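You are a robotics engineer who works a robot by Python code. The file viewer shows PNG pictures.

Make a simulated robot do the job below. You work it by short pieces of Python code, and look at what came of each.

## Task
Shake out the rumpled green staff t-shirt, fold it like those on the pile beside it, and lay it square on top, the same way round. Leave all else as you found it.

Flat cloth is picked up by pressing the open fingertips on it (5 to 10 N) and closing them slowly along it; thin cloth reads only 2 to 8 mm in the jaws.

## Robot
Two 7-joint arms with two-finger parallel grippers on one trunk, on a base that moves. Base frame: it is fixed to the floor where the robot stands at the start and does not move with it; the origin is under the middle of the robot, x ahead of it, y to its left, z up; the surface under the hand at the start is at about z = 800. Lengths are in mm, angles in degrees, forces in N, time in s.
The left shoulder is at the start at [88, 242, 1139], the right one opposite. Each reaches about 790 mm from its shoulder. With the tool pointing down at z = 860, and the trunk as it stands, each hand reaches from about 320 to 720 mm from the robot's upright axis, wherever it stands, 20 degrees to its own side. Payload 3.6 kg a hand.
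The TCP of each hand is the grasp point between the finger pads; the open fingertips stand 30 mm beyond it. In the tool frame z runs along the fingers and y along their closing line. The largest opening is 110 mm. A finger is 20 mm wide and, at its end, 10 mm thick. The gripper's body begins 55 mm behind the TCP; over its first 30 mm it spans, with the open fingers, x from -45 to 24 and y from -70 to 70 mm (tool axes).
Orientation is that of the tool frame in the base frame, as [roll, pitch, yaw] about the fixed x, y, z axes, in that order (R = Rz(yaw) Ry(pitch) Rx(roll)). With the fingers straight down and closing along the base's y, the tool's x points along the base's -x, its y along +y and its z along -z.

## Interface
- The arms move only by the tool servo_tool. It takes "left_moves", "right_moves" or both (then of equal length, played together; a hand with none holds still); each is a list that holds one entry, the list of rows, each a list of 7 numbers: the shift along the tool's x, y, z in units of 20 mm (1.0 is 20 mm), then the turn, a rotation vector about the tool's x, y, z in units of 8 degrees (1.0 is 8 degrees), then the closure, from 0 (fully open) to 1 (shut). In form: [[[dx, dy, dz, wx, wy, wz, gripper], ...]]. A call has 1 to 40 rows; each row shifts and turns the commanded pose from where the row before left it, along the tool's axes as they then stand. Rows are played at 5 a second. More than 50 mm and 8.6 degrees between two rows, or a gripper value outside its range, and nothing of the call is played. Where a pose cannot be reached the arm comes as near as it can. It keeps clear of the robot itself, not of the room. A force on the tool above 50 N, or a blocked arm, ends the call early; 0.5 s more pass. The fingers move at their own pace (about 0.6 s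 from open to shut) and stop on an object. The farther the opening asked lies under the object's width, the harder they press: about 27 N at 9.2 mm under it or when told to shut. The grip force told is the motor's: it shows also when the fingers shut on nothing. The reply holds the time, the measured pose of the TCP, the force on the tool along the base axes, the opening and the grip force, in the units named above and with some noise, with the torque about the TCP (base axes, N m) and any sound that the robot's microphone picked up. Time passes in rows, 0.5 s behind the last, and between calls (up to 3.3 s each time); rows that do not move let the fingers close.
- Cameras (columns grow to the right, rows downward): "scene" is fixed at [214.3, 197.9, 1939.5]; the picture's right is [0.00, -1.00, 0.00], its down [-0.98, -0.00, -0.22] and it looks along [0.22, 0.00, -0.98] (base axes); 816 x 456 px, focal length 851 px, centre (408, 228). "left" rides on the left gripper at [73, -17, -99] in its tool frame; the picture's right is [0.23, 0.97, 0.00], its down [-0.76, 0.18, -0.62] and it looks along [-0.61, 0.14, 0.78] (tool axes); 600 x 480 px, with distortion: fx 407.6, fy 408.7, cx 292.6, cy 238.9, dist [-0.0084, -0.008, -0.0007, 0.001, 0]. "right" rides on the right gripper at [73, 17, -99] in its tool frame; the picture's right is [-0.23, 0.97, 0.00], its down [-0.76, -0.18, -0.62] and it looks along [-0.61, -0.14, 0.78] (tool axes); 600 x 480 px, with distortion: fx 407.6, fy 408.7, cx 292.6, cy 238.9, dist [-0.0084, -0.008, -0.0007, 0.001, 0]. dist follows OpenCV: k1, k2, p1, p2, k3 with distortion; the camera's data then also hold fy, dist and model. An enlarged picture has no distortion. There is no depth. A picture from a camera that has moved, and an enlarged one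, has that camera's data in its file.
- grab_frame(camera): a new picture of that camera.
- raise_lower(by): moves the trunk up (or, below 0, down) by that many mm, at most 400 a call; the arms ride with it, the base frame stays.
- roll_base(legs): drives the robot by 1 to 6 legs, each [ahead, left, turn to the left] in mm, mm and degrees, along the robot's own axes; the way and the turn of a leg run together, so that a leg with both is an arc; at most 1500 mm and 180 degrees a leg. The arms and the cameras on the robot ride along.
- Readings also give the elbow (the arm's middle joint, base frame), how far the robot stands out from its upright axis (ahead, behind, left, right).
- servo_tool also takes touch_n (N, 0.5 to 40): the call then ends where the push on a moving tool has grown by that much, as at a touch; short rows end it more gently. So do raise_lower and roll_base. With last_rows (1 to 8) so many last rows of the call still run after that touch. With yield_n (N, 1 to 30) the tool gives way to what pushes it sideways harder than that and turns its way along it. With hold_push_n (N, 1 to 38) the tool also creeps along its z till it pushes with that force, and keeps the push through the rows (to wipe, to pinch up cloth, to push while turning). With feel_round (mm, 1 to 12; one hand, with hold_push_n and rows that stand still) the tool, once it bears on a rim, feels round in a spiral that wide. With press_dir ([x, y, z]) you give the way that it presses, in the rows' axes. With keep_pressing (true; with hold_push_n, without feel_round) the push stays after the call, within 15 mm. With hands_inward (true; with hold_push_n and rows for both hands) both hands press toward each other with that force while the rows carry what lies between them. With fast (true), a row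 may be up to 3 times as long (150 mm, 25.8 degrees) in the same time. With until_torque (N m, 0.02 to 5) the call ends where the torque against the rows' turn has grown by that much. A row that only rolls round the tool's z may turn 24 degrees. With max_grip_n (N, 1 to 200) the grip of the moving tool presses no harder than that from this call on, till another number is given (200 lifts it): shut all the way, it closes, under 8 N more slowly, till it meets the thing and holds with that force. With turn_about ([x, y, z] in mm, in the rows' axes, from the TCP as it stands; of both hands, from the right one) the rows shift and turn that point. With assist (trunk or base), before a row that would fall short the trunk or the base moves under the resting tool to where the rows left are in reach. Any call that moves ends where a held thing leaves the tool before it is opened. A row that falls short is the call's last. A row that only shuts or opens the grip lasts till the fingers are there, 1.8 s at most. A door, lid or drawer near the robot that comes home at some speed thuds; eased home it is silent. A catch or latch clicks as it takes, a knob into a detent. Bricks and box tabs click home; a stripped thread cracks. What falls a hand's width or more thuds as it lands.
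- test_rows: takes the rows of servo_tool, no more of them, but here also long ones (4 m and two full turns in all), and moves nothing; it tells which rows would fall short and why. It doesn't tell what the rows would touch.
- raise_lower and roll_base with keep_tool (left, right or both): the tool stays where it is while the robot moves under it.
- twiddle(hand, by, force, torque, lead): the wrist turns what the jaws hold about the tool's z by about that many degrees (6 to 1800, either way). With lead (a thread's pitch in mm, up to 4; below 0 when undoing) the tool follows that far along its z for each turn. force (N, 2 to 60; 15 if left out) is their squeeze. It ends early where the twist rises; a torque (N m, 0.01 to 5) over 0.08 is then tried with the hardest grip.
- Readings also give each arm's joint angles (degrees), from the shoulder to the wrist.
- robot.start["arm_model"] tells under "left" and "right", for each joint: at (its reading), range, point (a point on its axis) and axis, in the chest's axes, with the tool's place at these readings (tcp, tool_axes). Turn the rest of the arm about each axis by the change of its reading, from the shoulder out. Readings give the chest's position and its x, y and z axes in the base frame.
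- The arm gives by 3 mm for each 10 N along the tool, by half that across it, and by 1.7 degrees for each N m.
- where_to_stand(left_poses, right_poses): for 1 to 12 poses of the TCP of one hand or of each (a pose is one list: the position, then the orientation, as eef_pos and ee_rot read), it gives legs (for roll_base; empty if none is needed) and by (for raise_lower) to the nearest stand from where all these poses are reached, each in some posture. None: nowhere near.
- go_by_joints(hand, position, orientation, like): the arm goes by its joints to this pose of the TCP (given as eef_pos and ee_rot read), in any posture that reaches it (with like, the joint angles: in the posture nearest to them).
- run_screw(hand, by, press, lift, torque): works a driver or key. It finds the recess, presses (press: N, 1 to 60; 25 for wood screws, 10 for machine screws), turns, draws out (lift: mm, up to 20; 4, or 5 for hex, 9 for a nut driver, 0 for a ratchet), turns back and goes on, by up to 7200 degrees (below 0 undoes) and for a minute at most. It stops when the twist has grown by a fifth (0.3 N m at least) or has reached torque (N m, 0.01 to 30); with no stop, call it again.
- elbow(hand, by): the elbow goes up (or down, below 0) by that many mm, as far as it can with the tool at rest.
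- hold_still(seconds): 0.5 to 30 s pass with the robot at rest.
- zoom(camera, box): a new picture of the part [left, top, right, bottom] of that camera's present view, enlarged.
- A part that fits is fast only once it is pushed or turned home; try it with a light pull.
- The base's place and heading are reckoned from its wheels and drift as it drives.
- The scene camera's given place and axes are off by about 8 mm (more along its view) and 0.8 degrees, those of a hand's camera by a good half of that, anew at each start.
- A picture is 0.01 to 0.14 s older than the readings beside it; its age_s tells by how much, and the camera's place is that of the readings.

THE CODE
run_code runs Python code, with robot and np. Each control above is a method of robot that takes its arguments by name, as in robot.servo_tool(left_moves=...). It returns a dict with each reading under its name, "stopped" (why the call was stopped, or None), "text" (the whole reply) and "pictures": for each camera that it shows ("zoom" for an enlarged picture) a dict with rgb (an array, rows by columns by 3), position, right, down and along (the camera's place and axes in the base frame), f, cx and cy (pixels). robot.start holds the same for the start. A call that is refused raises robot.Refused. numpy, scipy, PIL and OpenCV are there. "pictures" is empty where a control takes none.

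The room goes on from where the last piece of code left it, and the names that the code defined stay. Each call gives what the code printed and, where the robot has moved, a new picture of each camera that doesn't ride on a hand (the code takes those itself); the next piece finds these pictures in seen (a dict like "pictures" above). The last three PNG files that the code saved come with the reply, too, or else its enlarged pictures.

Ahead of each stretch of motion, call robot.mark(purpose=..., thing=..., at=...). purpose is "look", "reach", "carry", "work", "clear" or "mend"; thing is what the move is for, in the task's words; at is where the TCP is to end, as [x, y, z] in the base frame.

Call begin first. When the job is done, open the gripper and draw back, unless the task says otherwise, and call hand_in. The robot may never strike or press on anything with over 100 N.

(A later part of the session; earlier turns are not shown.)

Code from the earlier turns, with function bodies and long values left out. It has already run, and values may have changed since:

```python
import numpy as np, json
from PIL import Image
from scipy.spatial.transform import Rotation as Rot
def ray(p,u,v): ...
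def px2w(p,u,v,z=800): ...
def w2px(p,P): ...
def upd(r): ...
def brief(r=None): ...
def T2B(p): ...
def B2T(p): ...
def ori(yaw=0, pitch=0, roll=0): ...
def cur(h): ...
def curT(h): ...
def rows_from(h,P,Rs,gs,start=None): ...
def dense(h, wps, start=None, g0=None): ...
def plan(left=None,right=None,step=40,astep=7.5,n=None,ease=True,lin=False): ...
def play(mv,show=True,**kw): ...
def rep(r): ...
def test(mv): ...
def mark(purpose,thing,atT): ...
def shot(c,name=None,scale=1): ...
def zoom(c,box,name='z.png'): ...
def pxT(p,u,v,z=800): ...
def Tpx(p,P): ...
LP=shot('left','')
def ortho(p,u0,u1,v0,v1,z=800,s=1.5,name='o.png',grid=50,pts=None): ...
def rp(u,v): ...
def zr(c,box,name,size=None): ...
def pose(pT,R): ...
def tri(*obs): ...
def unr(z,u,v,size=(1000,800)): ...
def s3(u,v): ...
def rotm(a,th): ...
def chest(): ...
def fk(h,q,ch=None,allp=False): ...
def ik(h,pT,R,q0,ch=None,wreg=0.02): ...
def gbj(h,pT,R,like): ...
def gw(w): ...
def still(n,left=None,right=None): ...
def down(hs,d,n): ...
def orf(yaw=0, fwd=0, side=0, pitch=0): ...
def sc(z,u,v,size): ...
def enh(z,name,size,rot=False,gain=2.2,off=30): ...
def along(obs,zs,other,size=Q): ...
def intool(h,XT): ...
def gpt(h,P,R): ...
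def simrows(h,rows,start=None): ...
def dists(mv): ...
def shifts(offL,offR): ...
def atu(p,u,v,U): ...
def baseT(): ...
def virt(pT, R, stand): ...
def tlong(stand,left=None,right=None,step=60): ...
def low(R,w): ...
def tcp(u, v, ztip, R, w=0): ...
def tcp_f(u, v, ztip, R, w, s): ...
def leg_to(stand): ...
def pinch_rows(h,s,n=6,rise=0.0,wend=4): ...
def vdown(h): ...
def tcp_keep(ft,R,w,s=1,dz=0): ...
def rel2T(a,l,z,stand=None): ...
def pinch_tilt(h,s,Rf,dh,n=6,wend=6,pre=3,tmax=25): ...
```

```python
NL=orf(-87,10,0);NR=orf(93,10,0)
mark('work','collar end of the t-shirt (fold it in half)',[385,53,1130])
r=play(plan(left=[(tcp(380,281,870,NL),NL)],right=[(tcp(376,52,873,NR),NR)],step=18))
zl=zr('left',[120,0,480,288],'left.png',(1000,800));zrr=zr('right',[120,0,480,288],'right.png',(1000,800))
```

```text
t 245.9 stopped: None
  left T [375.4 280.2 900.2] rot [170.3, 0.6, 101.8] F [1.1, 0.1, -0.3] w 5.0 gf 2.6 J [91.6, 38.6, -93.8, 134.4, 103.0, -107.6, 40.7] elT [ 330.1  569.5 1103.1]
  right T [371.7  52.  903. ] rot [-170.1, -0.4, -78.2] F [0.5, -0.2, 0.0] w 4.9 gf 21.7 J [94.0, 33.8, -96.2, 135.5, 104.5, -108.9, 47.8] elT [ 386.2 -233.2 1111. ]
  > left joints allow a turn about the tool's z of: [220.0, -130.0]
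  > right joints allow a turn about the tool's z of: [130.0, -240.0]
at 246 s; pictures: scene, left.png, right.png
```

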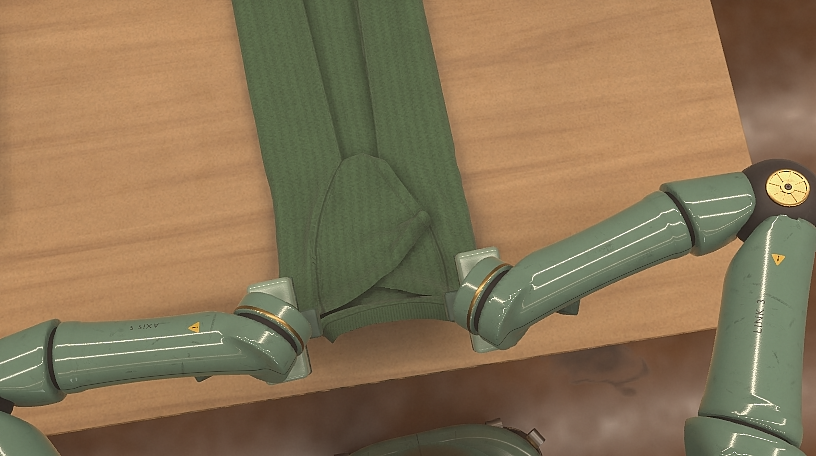

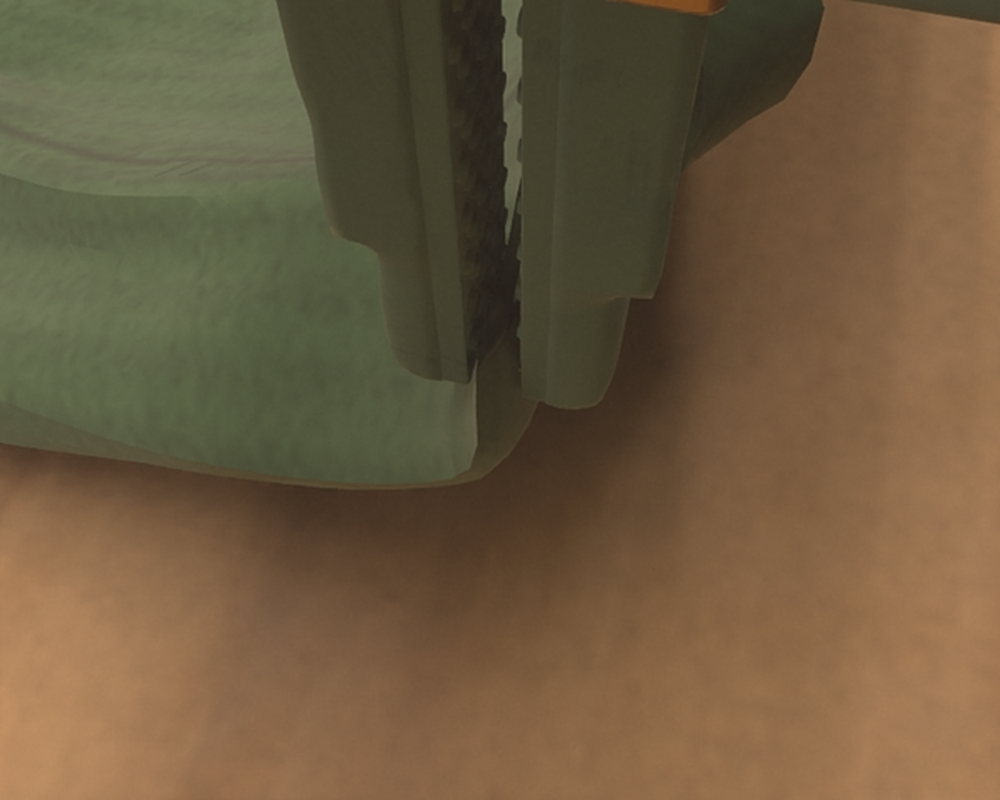

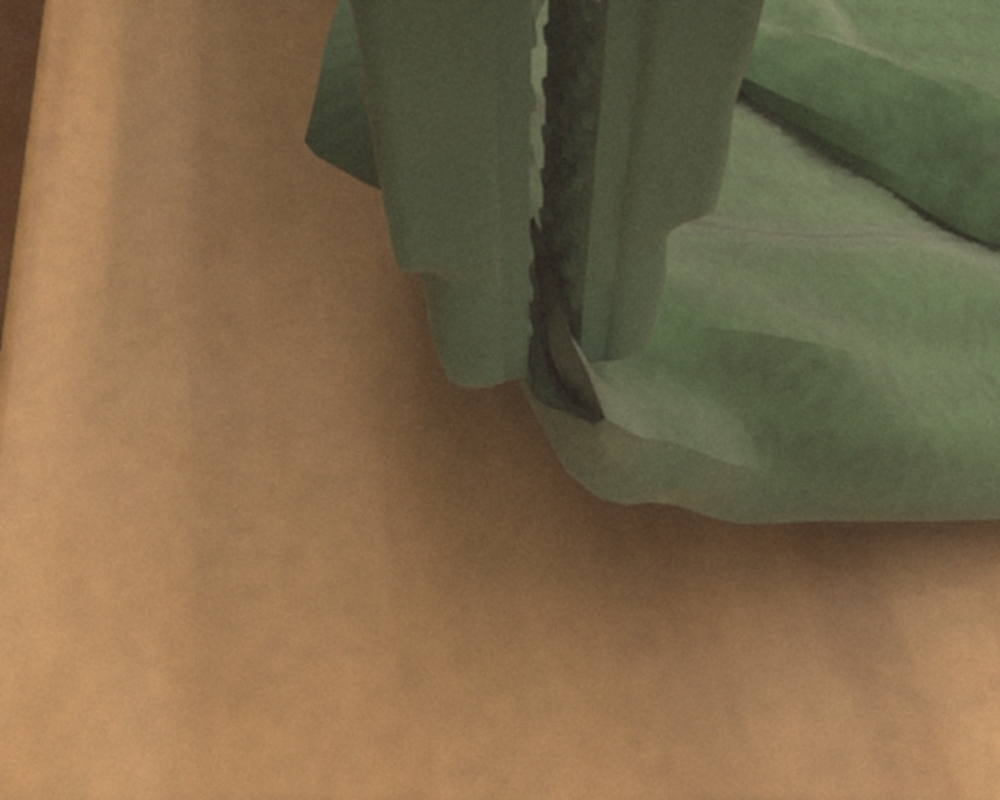

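```python
mark('mend','left shoulder of the t-shirt (pinch)',[374,281,836])
r=play(plan(left=[([372.5,281,835.5],NL)],right=[(tcp(376,52,825,NR),NR)],step=20),show=False)
p,R=cur('left')
mv={'left_moves':[[[0,0.2,0,0,0,0,gw(19)],[0,0,0,0,0,0,gw(19)],[0,0,0,0,0,0,1.0],[0,0,0,0,0,0,1.0]]]}
r=play(mv)
zl=zr('left',[120,0,480,288],'left.png',(1000,800))
```

```text
t 249.3 stopped: None
  left T [376.7 282.2 836.6] rot [170.0, 0.6, 102.3] F [0.5, -0.2, 1.2] w 3.8 gf 27.3 J [81.8, 38.5, -96.9, 130.1, 89.0, -103.5, 37.0] elT [ 319.1  569.2 1057.9]
  right T [370.4  51.5 855.6] rot [-170.1, -0.4, -78.2] F [0.0, -0.3, 0.1] w 4.9 gf 21.8 J [86.7, 33.7, -99.3, 133.0, 94.2, -106.9, 45.7] elT [ 380.  -233.4 1074.9]
  > left joints allow a turn about the tool's z of: [210.0, -130.0]
at 249 s; pictures: scene, left.png
```

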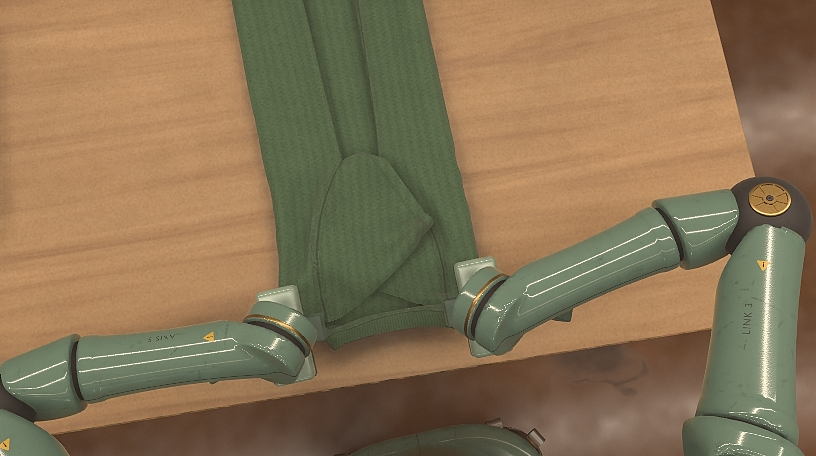

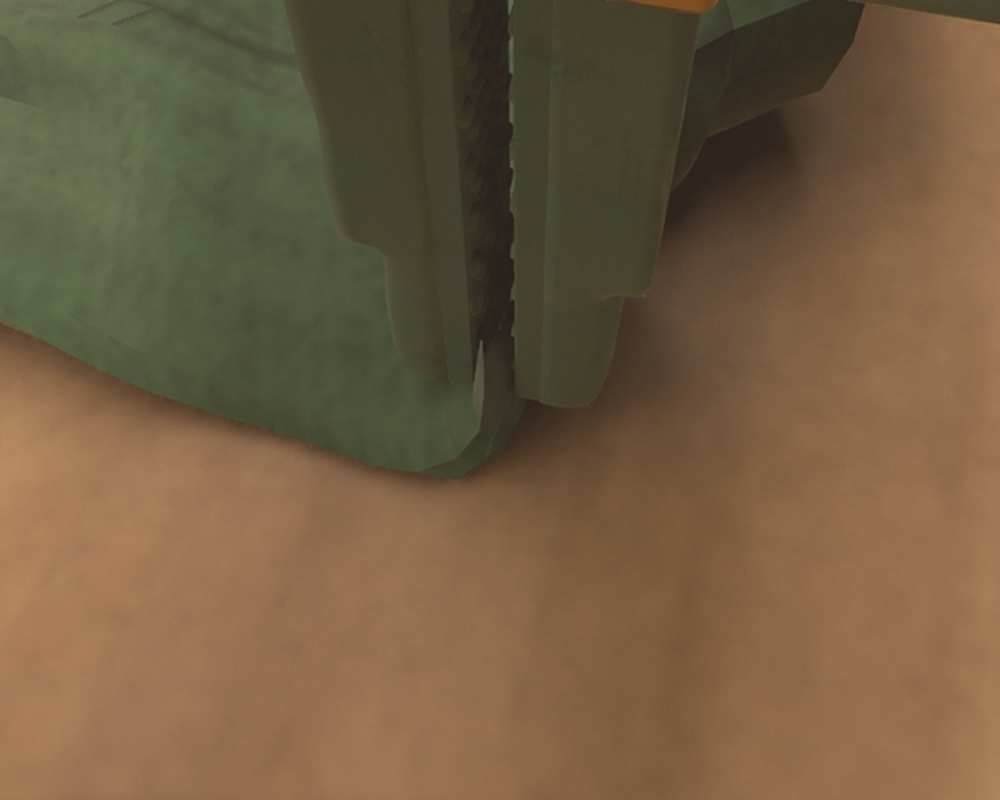

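```python
NL=orf(-87,10,0);NR=orf(93,10,0)
NL2=orf(-87,8,0);NR2=orf(93,8,0)
mv=plan(left=[(tcp(385,282,900,NL),NL),(tcp(402,283,1110,NL2),NL2)],right=[(tcp(381,52,903,NR),NR),(tcp(398,53,1113,NR2),NR2)],step=24)
t=test(mv)
if 'every row' in t['text']:
    mark('work','collar end of the t-shirt (fold it in half)',tcp(398,53,1113,NR2))
    r=play(mv)
    La=shot('left','');Ra=shot('right','');Sx=shot('scene','')
    Image.fromarray(La['rgb'][::-1,::-1]).save('left.png');Image.fromarray(Ra['rgb'][::-1,::-1]).save('right.png')
    ortho(Sx,250,900,-100,500,z=806,s=1.6,name='o.png')
```

```text
14 rows: every row is in reach
t 252.6 stopped: None
  left T [ 398.9  282.3 1140.9] rot [172.2, 0.3, 101.8] F [0.9, -0.2, -0.5] w 3.6 gf 27.1 J [128.0, 36.4, -83.8, 118.0, 153.7, -120.6, 35.2] elT [ 309.2  558.5 1272.2]
  right T [ 395.    54.2 1144.2] rot [-172.0, -0.7, -78.1] F [0.3, -0.1, -0.4] w 4.9 gf 22.0 J [130.1, 32.9, -84.2, 118.8, 155.0, -119.5, 38.8] elT [ 353.2 -230.2 1284.9]
  > left joints allow a turn about the tool's z of: [230.0, -180.0]
  > right joints allow a turn about the tool's z of: [170.0, -230.0]
at 254 s; pictures: scene, left.png, right.png, o.png
```

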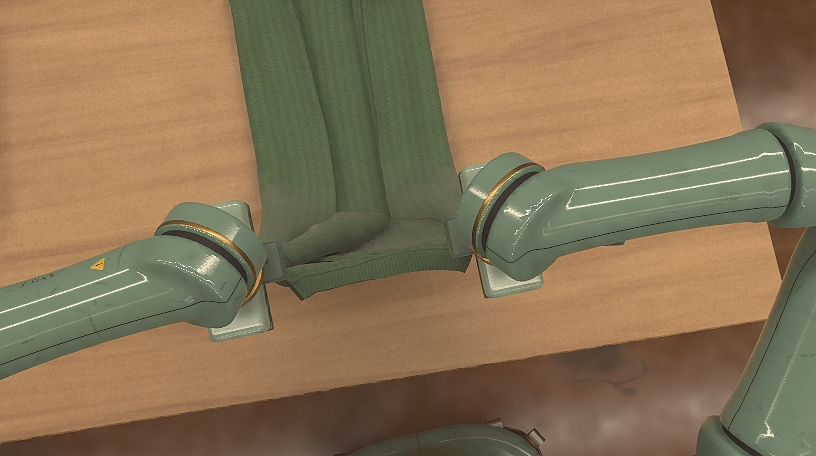

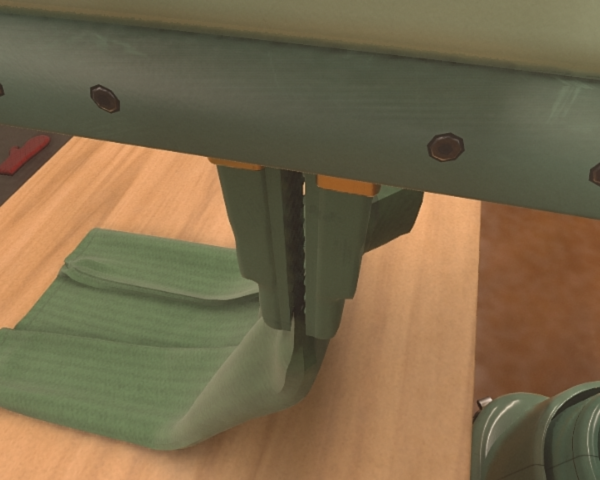

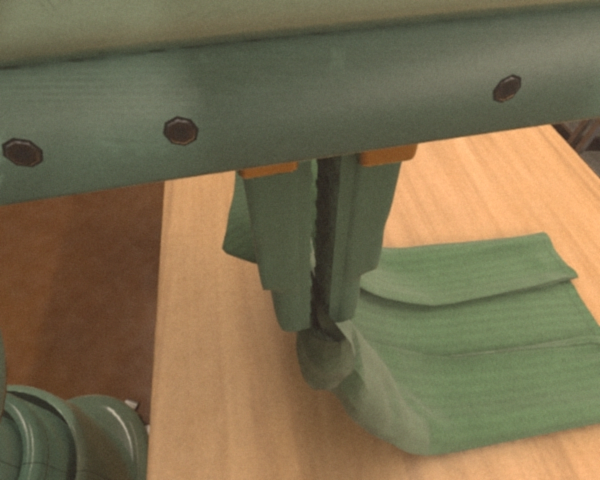

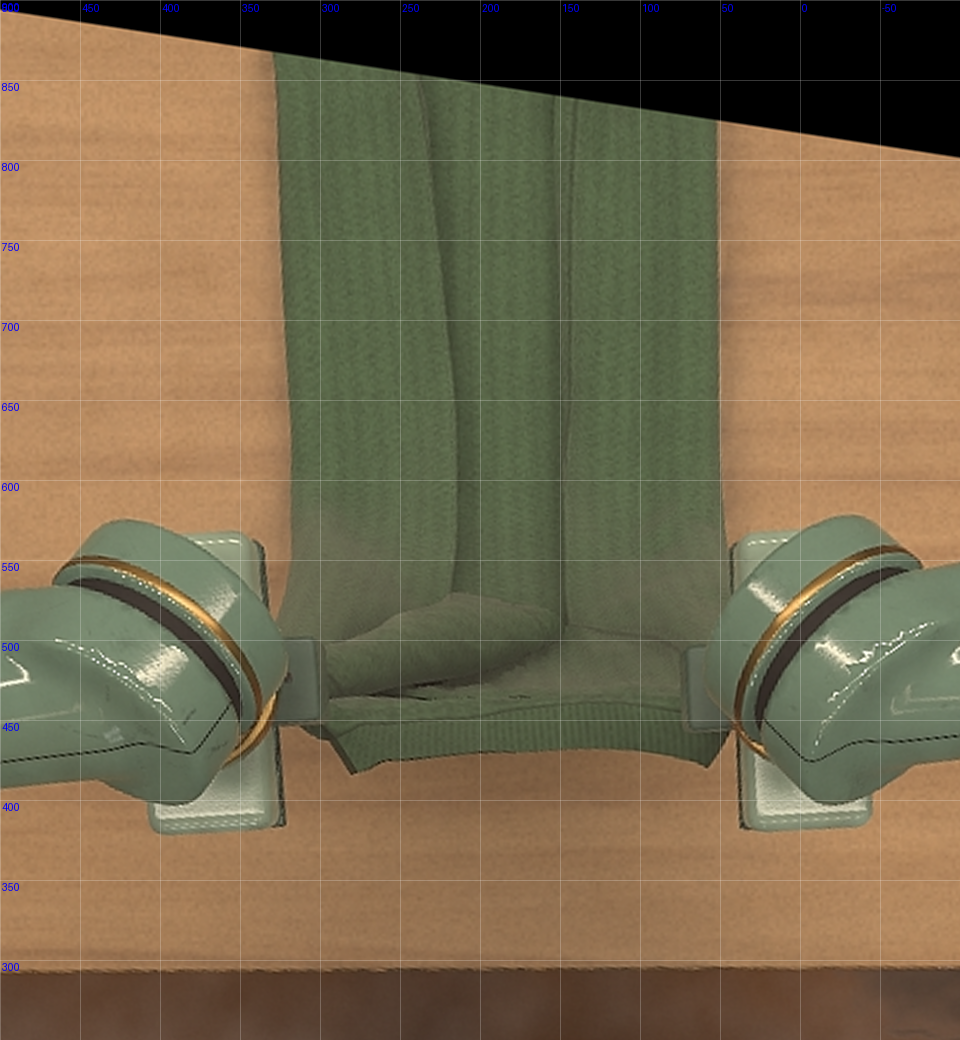

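```python
print('hem L',pxT(Ra,599-545,479-233,806),'hem R',pxT(La,599-94,479-229,806))
mark('work','t-shirt (draw the hem nearer for the half fold)',curT('right')-[100,5,0])
r=upd(robot.roll_base(legs=[[-100,0,0]])); rep(r); print(baseT())
La=shot('left','');Ra=shot('right','');Sx=shot('scene','')
Image.fromarray(La['rgb'][::-1,::-1]).save('left.png');Image.fromarray(Ra['rgb'][::-1,::-1]).save('right.png')
ortho(Sx,250,900,-100,500,z=806,s=1.6,name='o.png')
```

```text
hem L [883.6 317.8 806. ] hem R [867.7  48.2 806. ]
t 256.7 stopped: None
  left T [ 297.9  277.2 1140.3] rot [172.2, 0.3, 101.8] F [0.8, -0.3, -0.3] w 3.6 gf 26.8 J [127.9, 36.4, -83.8, 118.1, 153.7, -120.5, 35.3] elT [ 207.1  553.3 1271.9]
  right T [ 294.5   49.3 1143.5] rot [-172.3, -0.6, -78.1] F [0.7, 0.0, -0.5] w 4.9 gf 21.9 J [129.9, 32.9, -84.2, 118.6, 155.1, -119.5, 38.6] elT [ 252.2 -235.5 1283.8]
(np.float64(-88.46627720862737), np.float64(132.47010152048009), 3.0999999999999996)
at 258 s; pictures: scene, left.png, right.png, o.png
```

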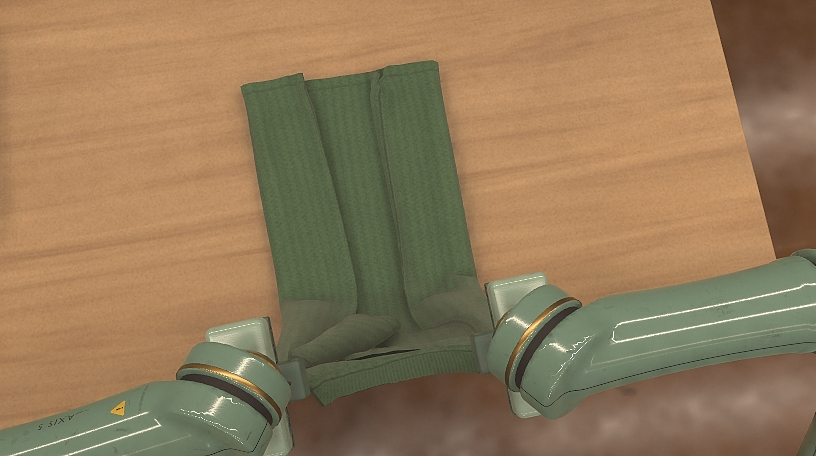

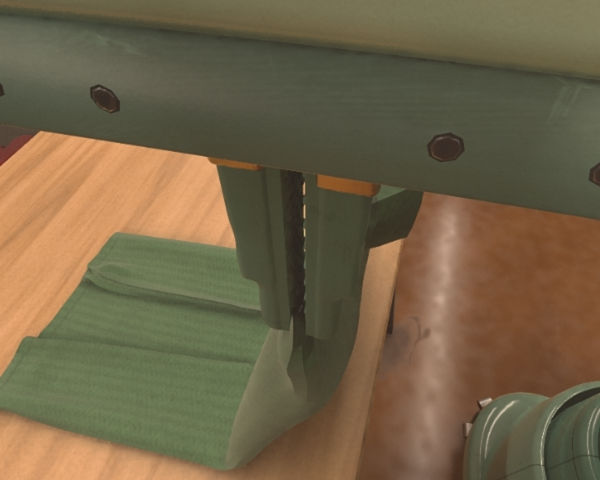

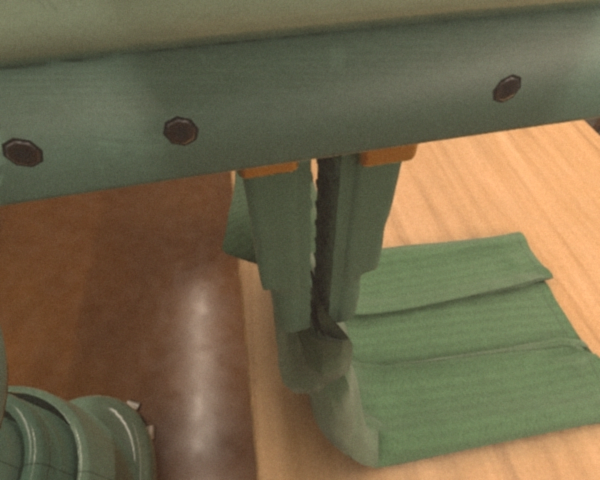

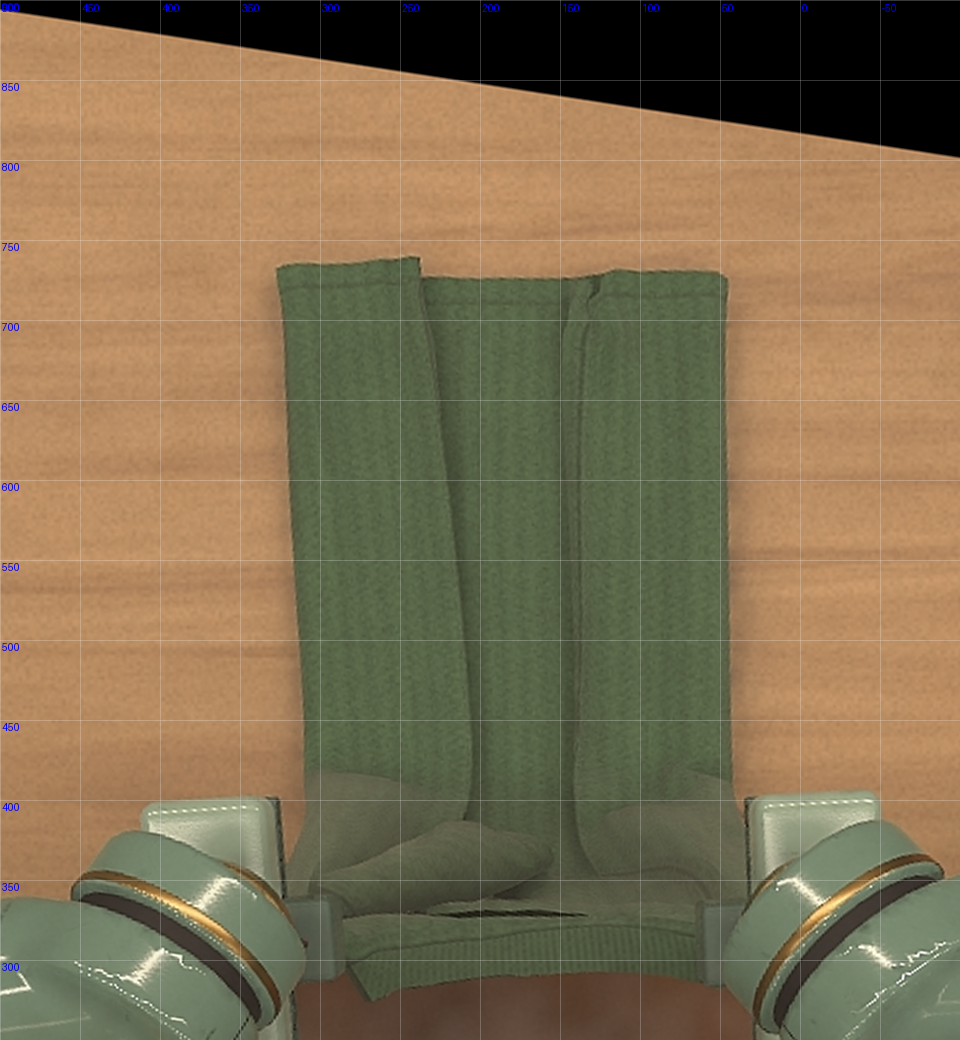

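```python
u0,v0,ps=baseT()
for ub in (165,185):
  stand=(ub,v0+(ub-u0)*np.tan(np.radians(ps)),ps)
  for tb in (25,35,45):
    l=[(tcp(585,293,1010,orf(-88,0)),orf(-88,0)),(tcp(665,297,915,orf(-88,-tb/2)),orf(-88,-tb/2)),(tcp(705,299,835,orf(-88,-tb)),orf(-88,-tb)),(tcp(745,299,835,orf(-88,-tb)),orf(-88,-tb))]
    rr=[(a[0]+[6,-229,3],a[1]*Rot.from_euler('z',180,degrees=True)) for a in l]
    print(ub,tb,[x[:120] for x in tlong(stand,left=l,right=rr).split('\n')])
```

```text
165 25 ['left hand would fall short: row 4 (row 4: the arm is stretched; short by 18.0 mm and 0.0 degrees; the last pose is in re', 'right hand would fall short: row 4 (row 4: the arm is stretched; short by 13.0 mm and 0.0 degrees; the last pose is in r']
165 35 ['left hand would fall short: row 3, 4 (row 3: the arm is stretched; short by 11.0 mm and 2.0 degrees; the last pose is in', 'right hand would fall short: row 3, 4 (row 3: the arm is stretched; short by 7.0 mm and 1.0 degrees; the last pose is in']
165 45 ['left hand would fall short: row 3, 4 (row 3: joint 5 at its end (1 is at the shoulder); short by 36.0 mm and 9.0 degrees', 'right hand would fall short: row 3, 4 (row 3: the arm is stretched; short by 32.0 mm and 7.0 degrees; the last pose is i']
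185 25 ['every row is in reach']
185 35 ['left hand would fall short: row 4 (row 4: the arm is stretched; short by 35.0 mm and 0.0 degrees; the last pose is in re', 'right hand would fall short: row 4 (row 4: the arm is stretched; short by 29.0 mm and 0.0 degrees; the last pose is in r']
185 45 ['left hand would fall short: row 3, 4 (row 3: joint 5, 6 at its end (1 is at the shoulder); short by 20.0 mm and 5.0 degr', 'right hand would fall short: row 3, 4 (row 3: joint 5, 6 at its end (1 is at the shoulder); short by 17.0 mm and 4.0 deg']
at 258 s; pictures: scene
```

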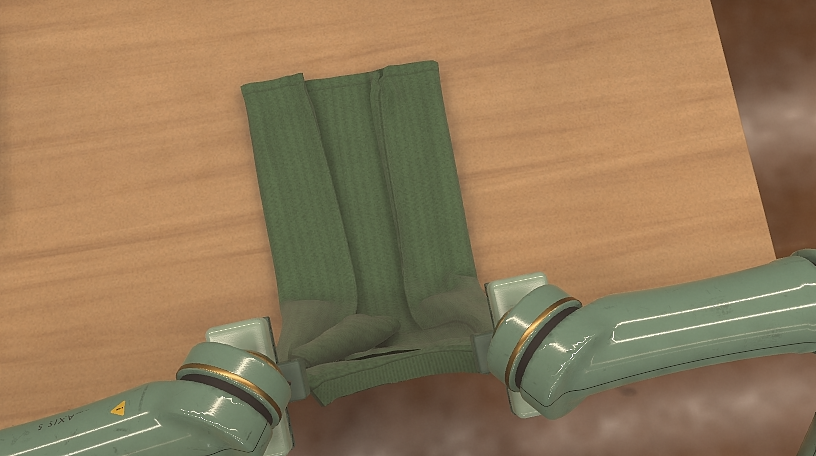

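```python
NL=orf(-87,3,0);NR=orf(93,3,0)
mv=plan(left=[(tcp(322,277,1005,NL),NL)],right=[(tcp(326,48,1008,NR),NR)],step=22); t=test(mv)
if 'every row' in t['text']:
    mark('work','collar end of the t-shirt (fold it in half)',[592,62,1038])
    r=play(mv,show=False)
    r=upd(robot.roll_base(legs=[[268,0,0]])); rep(r); print(baseT())
    La=shot('left','');Ra=shot('right','');Sx=shot('scene','')
    Image.fromarray(La['rgb'][::-1,::-1]).resize((900,720),Image.LANCZOS).save('left.png');Image.fromarray(Ra['rgb'][::-1,::-1]).resize((900,720),Image.LANCZOS).save('right.png')
```

```text
6 rows: every row is in reach
t 264.2 stopped: None
  left T [ 595.2  286.4 1035.6] rot [176.8, 0.0, 101.6] F [0.6, -0.5, -0.3] w 3.6 gf 27.5 J [112.0, 36.3, -87.2, 119.3, 137.3, -114.4, 31.3] elT [ 511.7  565.  1200.1]
  right T [ 598.    57.9 1038.8] rot [-176.9, -0.2, -78.1] F [0.3, -0.3, 0.0] w 4.9 gf 22.3 J [113.1, 33.9, -87.5, 119.4, 138.1, -113.8, 33.2] elT [ 553.  -228.2 1207. ]
(np.float64(180.2388996131597), np.float64(148.43186674780236), 2.5)
at 265 s; pictures: scene, left.png, right.png
```

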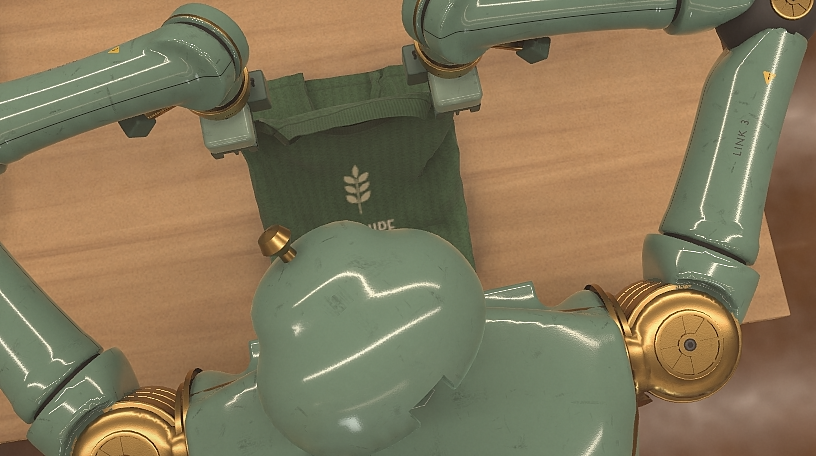

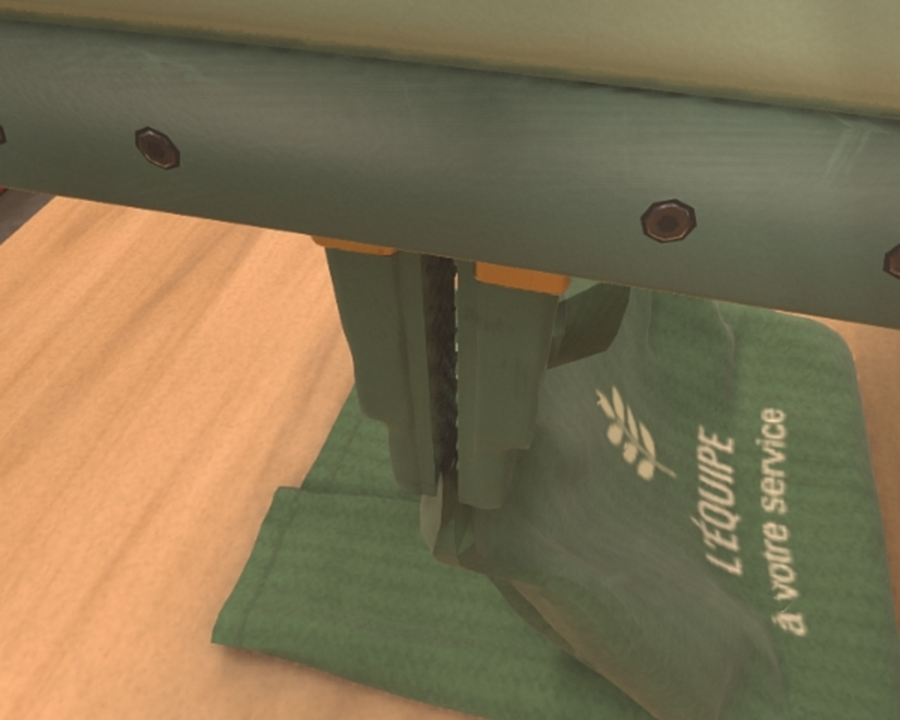

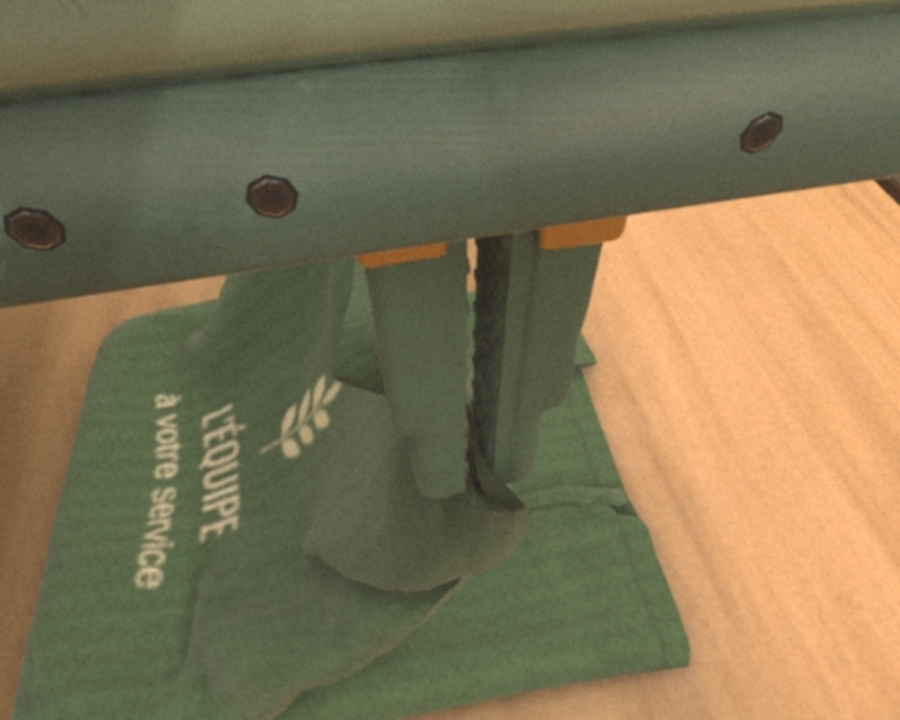

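```python
def r15(p,a,b,z): return pxT(p,599-(a/1.5-1/6),479-(b/1.5-1/6),z)
print('L cam hem corner',r15(La,213,641,806),'flap',r15(La,276,488,808))
print('R cam hem corner',r15(Ra,689,663,806),'flap',r15(Ra,635,514,808))
print('fold L cam',[r15(La,*a,810) for a in((855,360),(878,500),(898,640))])
print('fold R cam',[r15(Ra,*a,810) for a in((98,352),(55,520),(18,690))])
print('text',r15(La,790,633,814),r15(La,773,408,814),r15(Ra,165,395,814),r15(Ra,147,588,814))
print('pile text vs fold',[pxT(LP,*rp(*a),850) for a in((505,740),(700,852),(560,912),(697,481),(868,545))])
Sx=shot('scene',''); print('scene hem',pxT(Sx,303,74,808))
ortho(La,330,780,0,370,z=810,s=2.2,name='oL.png');ortho(Ra,330,780,0,370,z=810,s=2.2,name='oR.png')
```

```text
L cam hem corner [733.3 314.7 806. ] flap [740.  227.8 808. ]
R cam hem corner [725.5  34.6 806. ] flap [725.8 115.7 808. ]
fold L cam [array([404.8,  48.9, 810. ]), array([403.8, 151.9, 810. ]), array([403.9, 228.1, 810. ])]
fold R cam [array([403.9, 282. , 810. ]), array([402.5, 161.1, 810. ]), array([403.9,  75.3, 810. ])]
text [455.2 239.  814. ] [458.9 104.2 814. ] [453.1 236.4 814. ] [458.  113.5 814. ]
pile text vs fold [array([631.7, 893.1, 850. ]), array([632.8, 764.2, 850. ]), array([567.3, 811.1, 850. ]), array([914. , 904.3, 850. ]), array([919.3, 758.8, 850. ])]
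scene hem [735.8 236.7 808. ]
at 265 s; pictures: oL.png, oR.png
```

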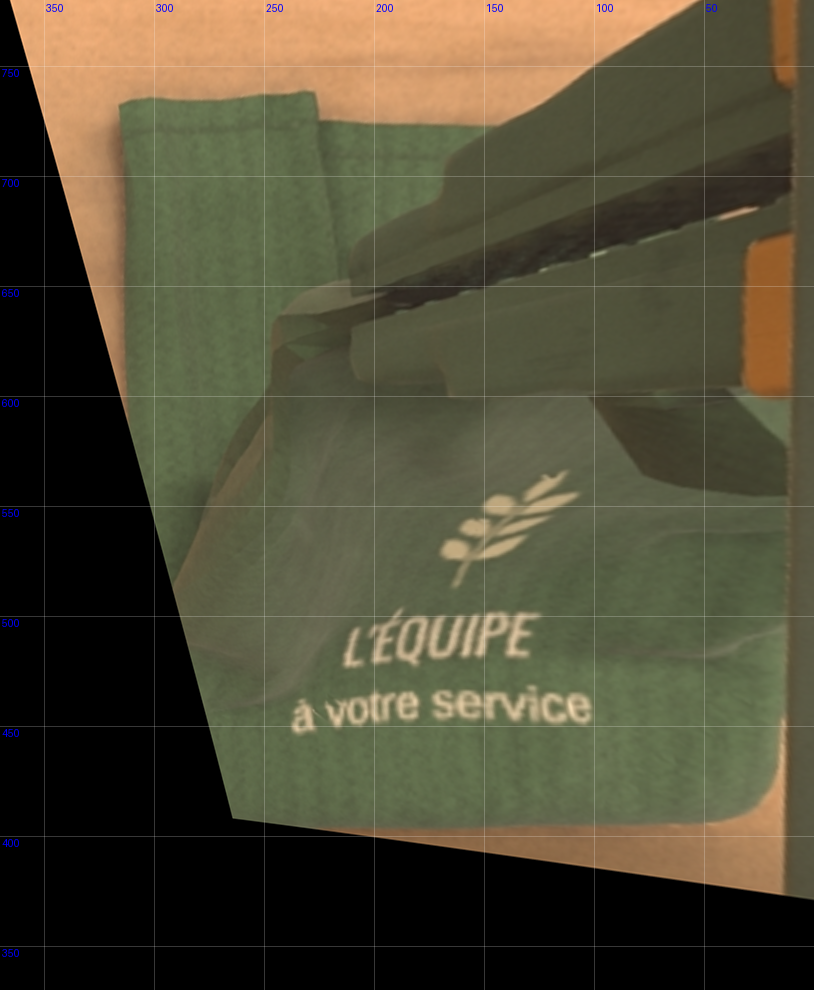

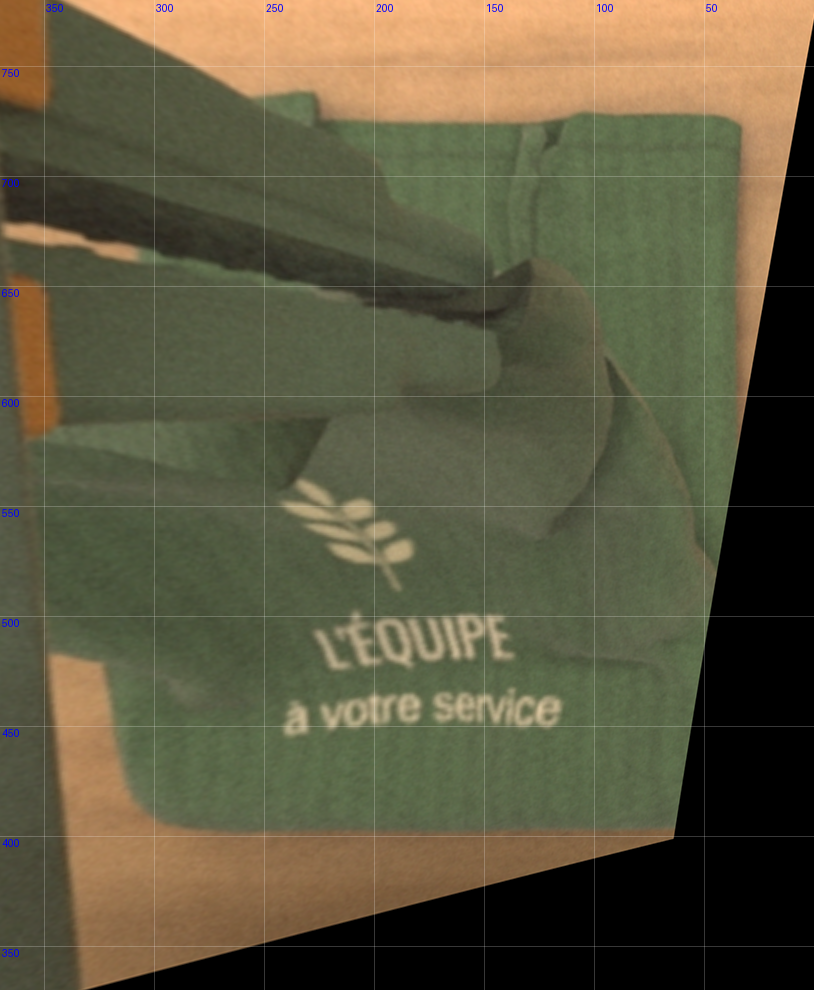

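```python
def LR(u,z,tilt,w=4,vl=288,vr=59,dzr=4,du=4):
    a=orf(-88,tilt);b=orf(92,tilt)
    g=1.0 if w<=4 else gw(w)
    return (tcp_keep(np.array([u,vl,z]),a,w,-1),a,g),(tcp_keep(np.array([u+du,vr,z+dzr]),b,w,1),b,g)
W=[LR(640,955,-10),LR(676,890,-23),LR(693,838,-32)]
W2=[LR(699,836,-22,25),LR(715,832,-6,45),LR(740,831,8,50)]
t=test(plan(left=[a[0] for a in W+W2],right=[a[1] for a in W+W2],step=20,astep=5))
if 'every row' in t['text']:
    mark('work','collar end of the t-shirt (fold it in half)',W[-1][1][0])
    r=play(plan(left=[a[0] for a in W],right=[a[1] for a in W],step=20,astep=5))
    La=shot('left','');Ra=shot('right','');Sx=shot('scene','')
    Image.fromarray(La['rgb'][::-1,::-1]).resize((900,720),Image.LANCZOS).save('left.png');Image.fromarray(Ra['rgb'][::-1,::-1]).resize((900,720),Image.LANCZOS).save('right.png')
    ortho(Sx,450,850,-20,380,z=815,s=2.4,name='o.png')
```

```text
20 rows: every row is in reach
t 267.7 stopped: None
  left T [715.1 288.4 859. ] rot [-147.8, -0.9, 100.7] F [1.0, -0.4, 0.4] w 3.4 gf 27.3 J [89.1, 6.7, -93.7, 40.6, 152.8, -133.5, -6.2] elT [ 561.7  413.2 1082. ]
  right T [719.2  58.7 863.6] rot [148.2, 1.0, -79.2] F [0.1, -0.6, 0.3] w 4.9 gf 21.8 J [89.3, 9.7, -92.9, 46.7, 152.6, -130.0, -4.3] elT [ 584.4 -101.7 1083.1]
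  > left joints allow a turn about the tool's z of: [190.0, -180.0]
  > right joints allow a turn about the tool's z of: [180.0, -190.0]
at 268 s; pictures: scene, left.png, right.png, o.png
```

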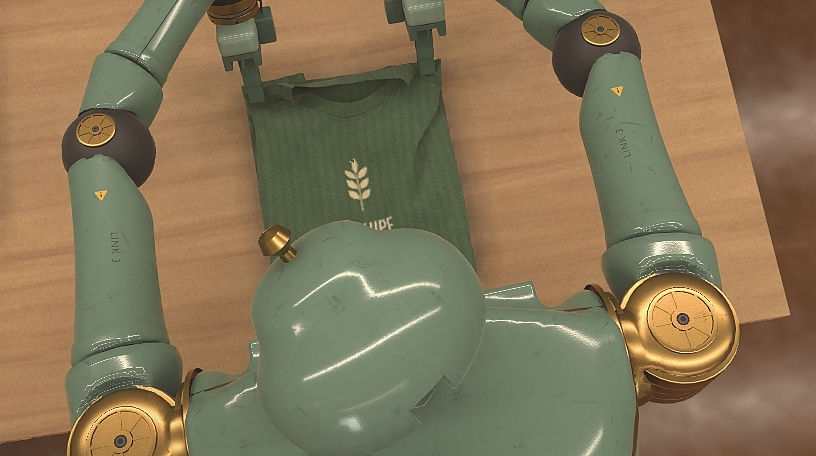

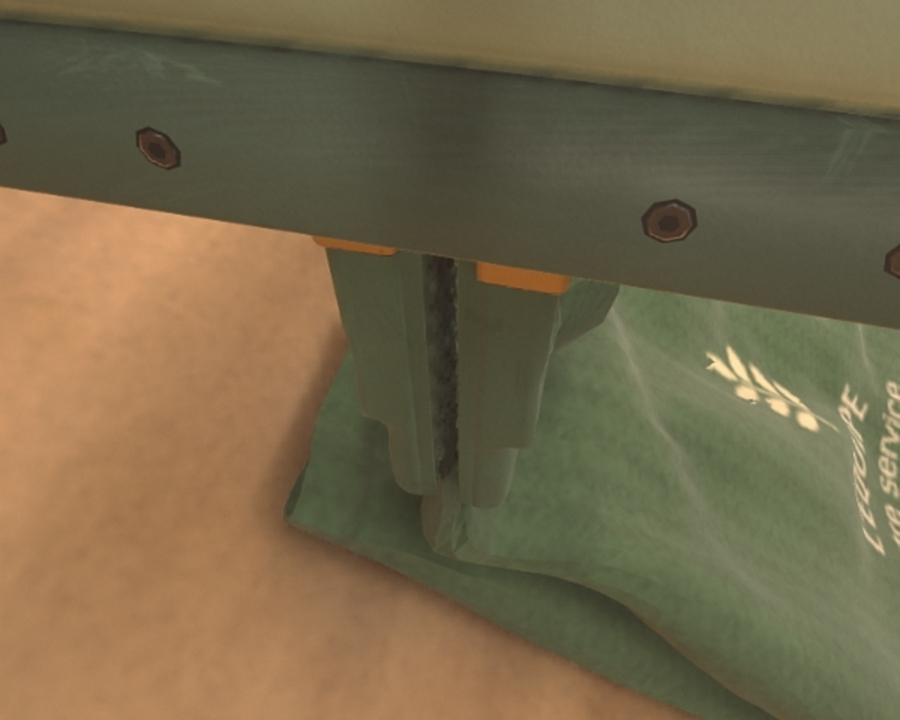

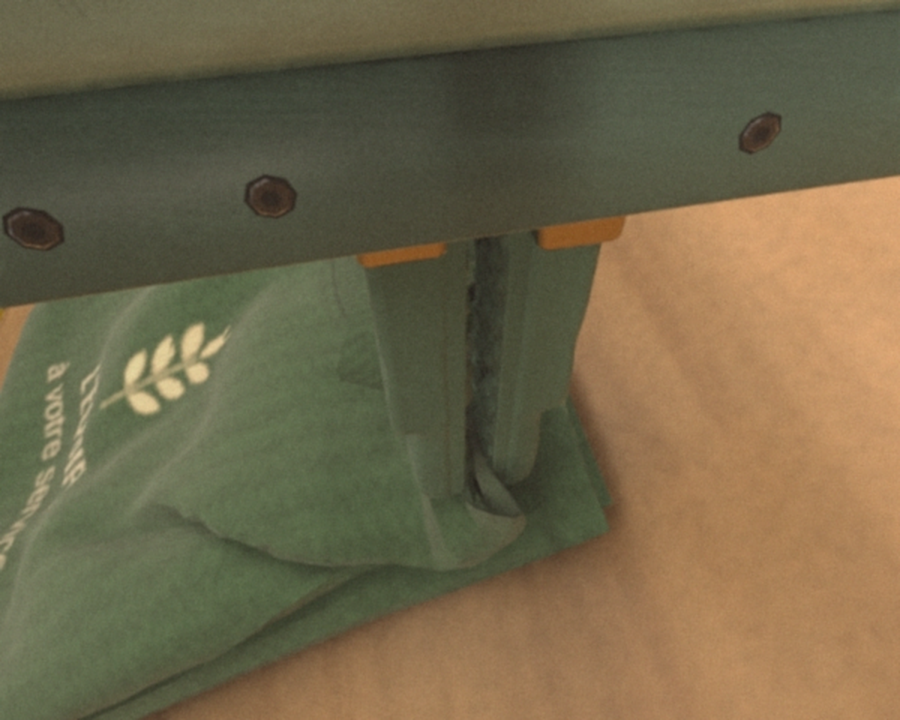

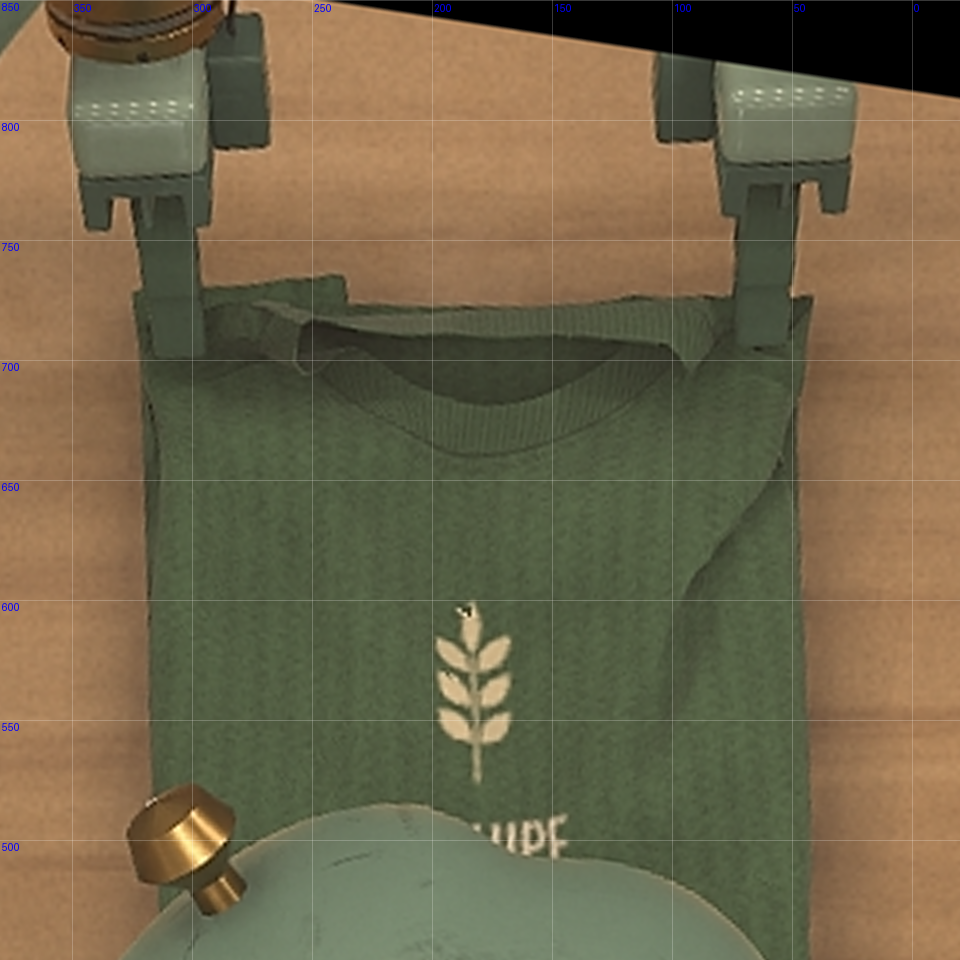

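```python
ps=shot('scene','s.png',1.5)
pl=shot('left',''); pr=shot('right','')
Image.fromarray(np.hstack([pl['rgb'][::-1,::-1],pr['rgb'][::-1,::-1]])).save('h.png')
ortho(ps,300,850,-50,450,z=815,s=1.8,name='o.png')
for a in W2: print(a[0][0],a[1][0],a[0][2])
print(curT('left'),curT('right'),baseT())
```

```text
[726.5 288.6 857.3] [730.5  59.6 861.3] 0.7727272727272727
[745.5 289.  859. ] [749.5  60.  863. ] 0.5909090909090908
[765.5 289.  864.9] [769.5  60.  868.9] 0.5454545454545454
[715.1 288.4 859. ] [719.2  58.7 863.6] (np.float64(180.14013077910016), np.float64(148.44751019430637), 2.5)
at 268 s; pictures: s.png, h.png, o.png
```

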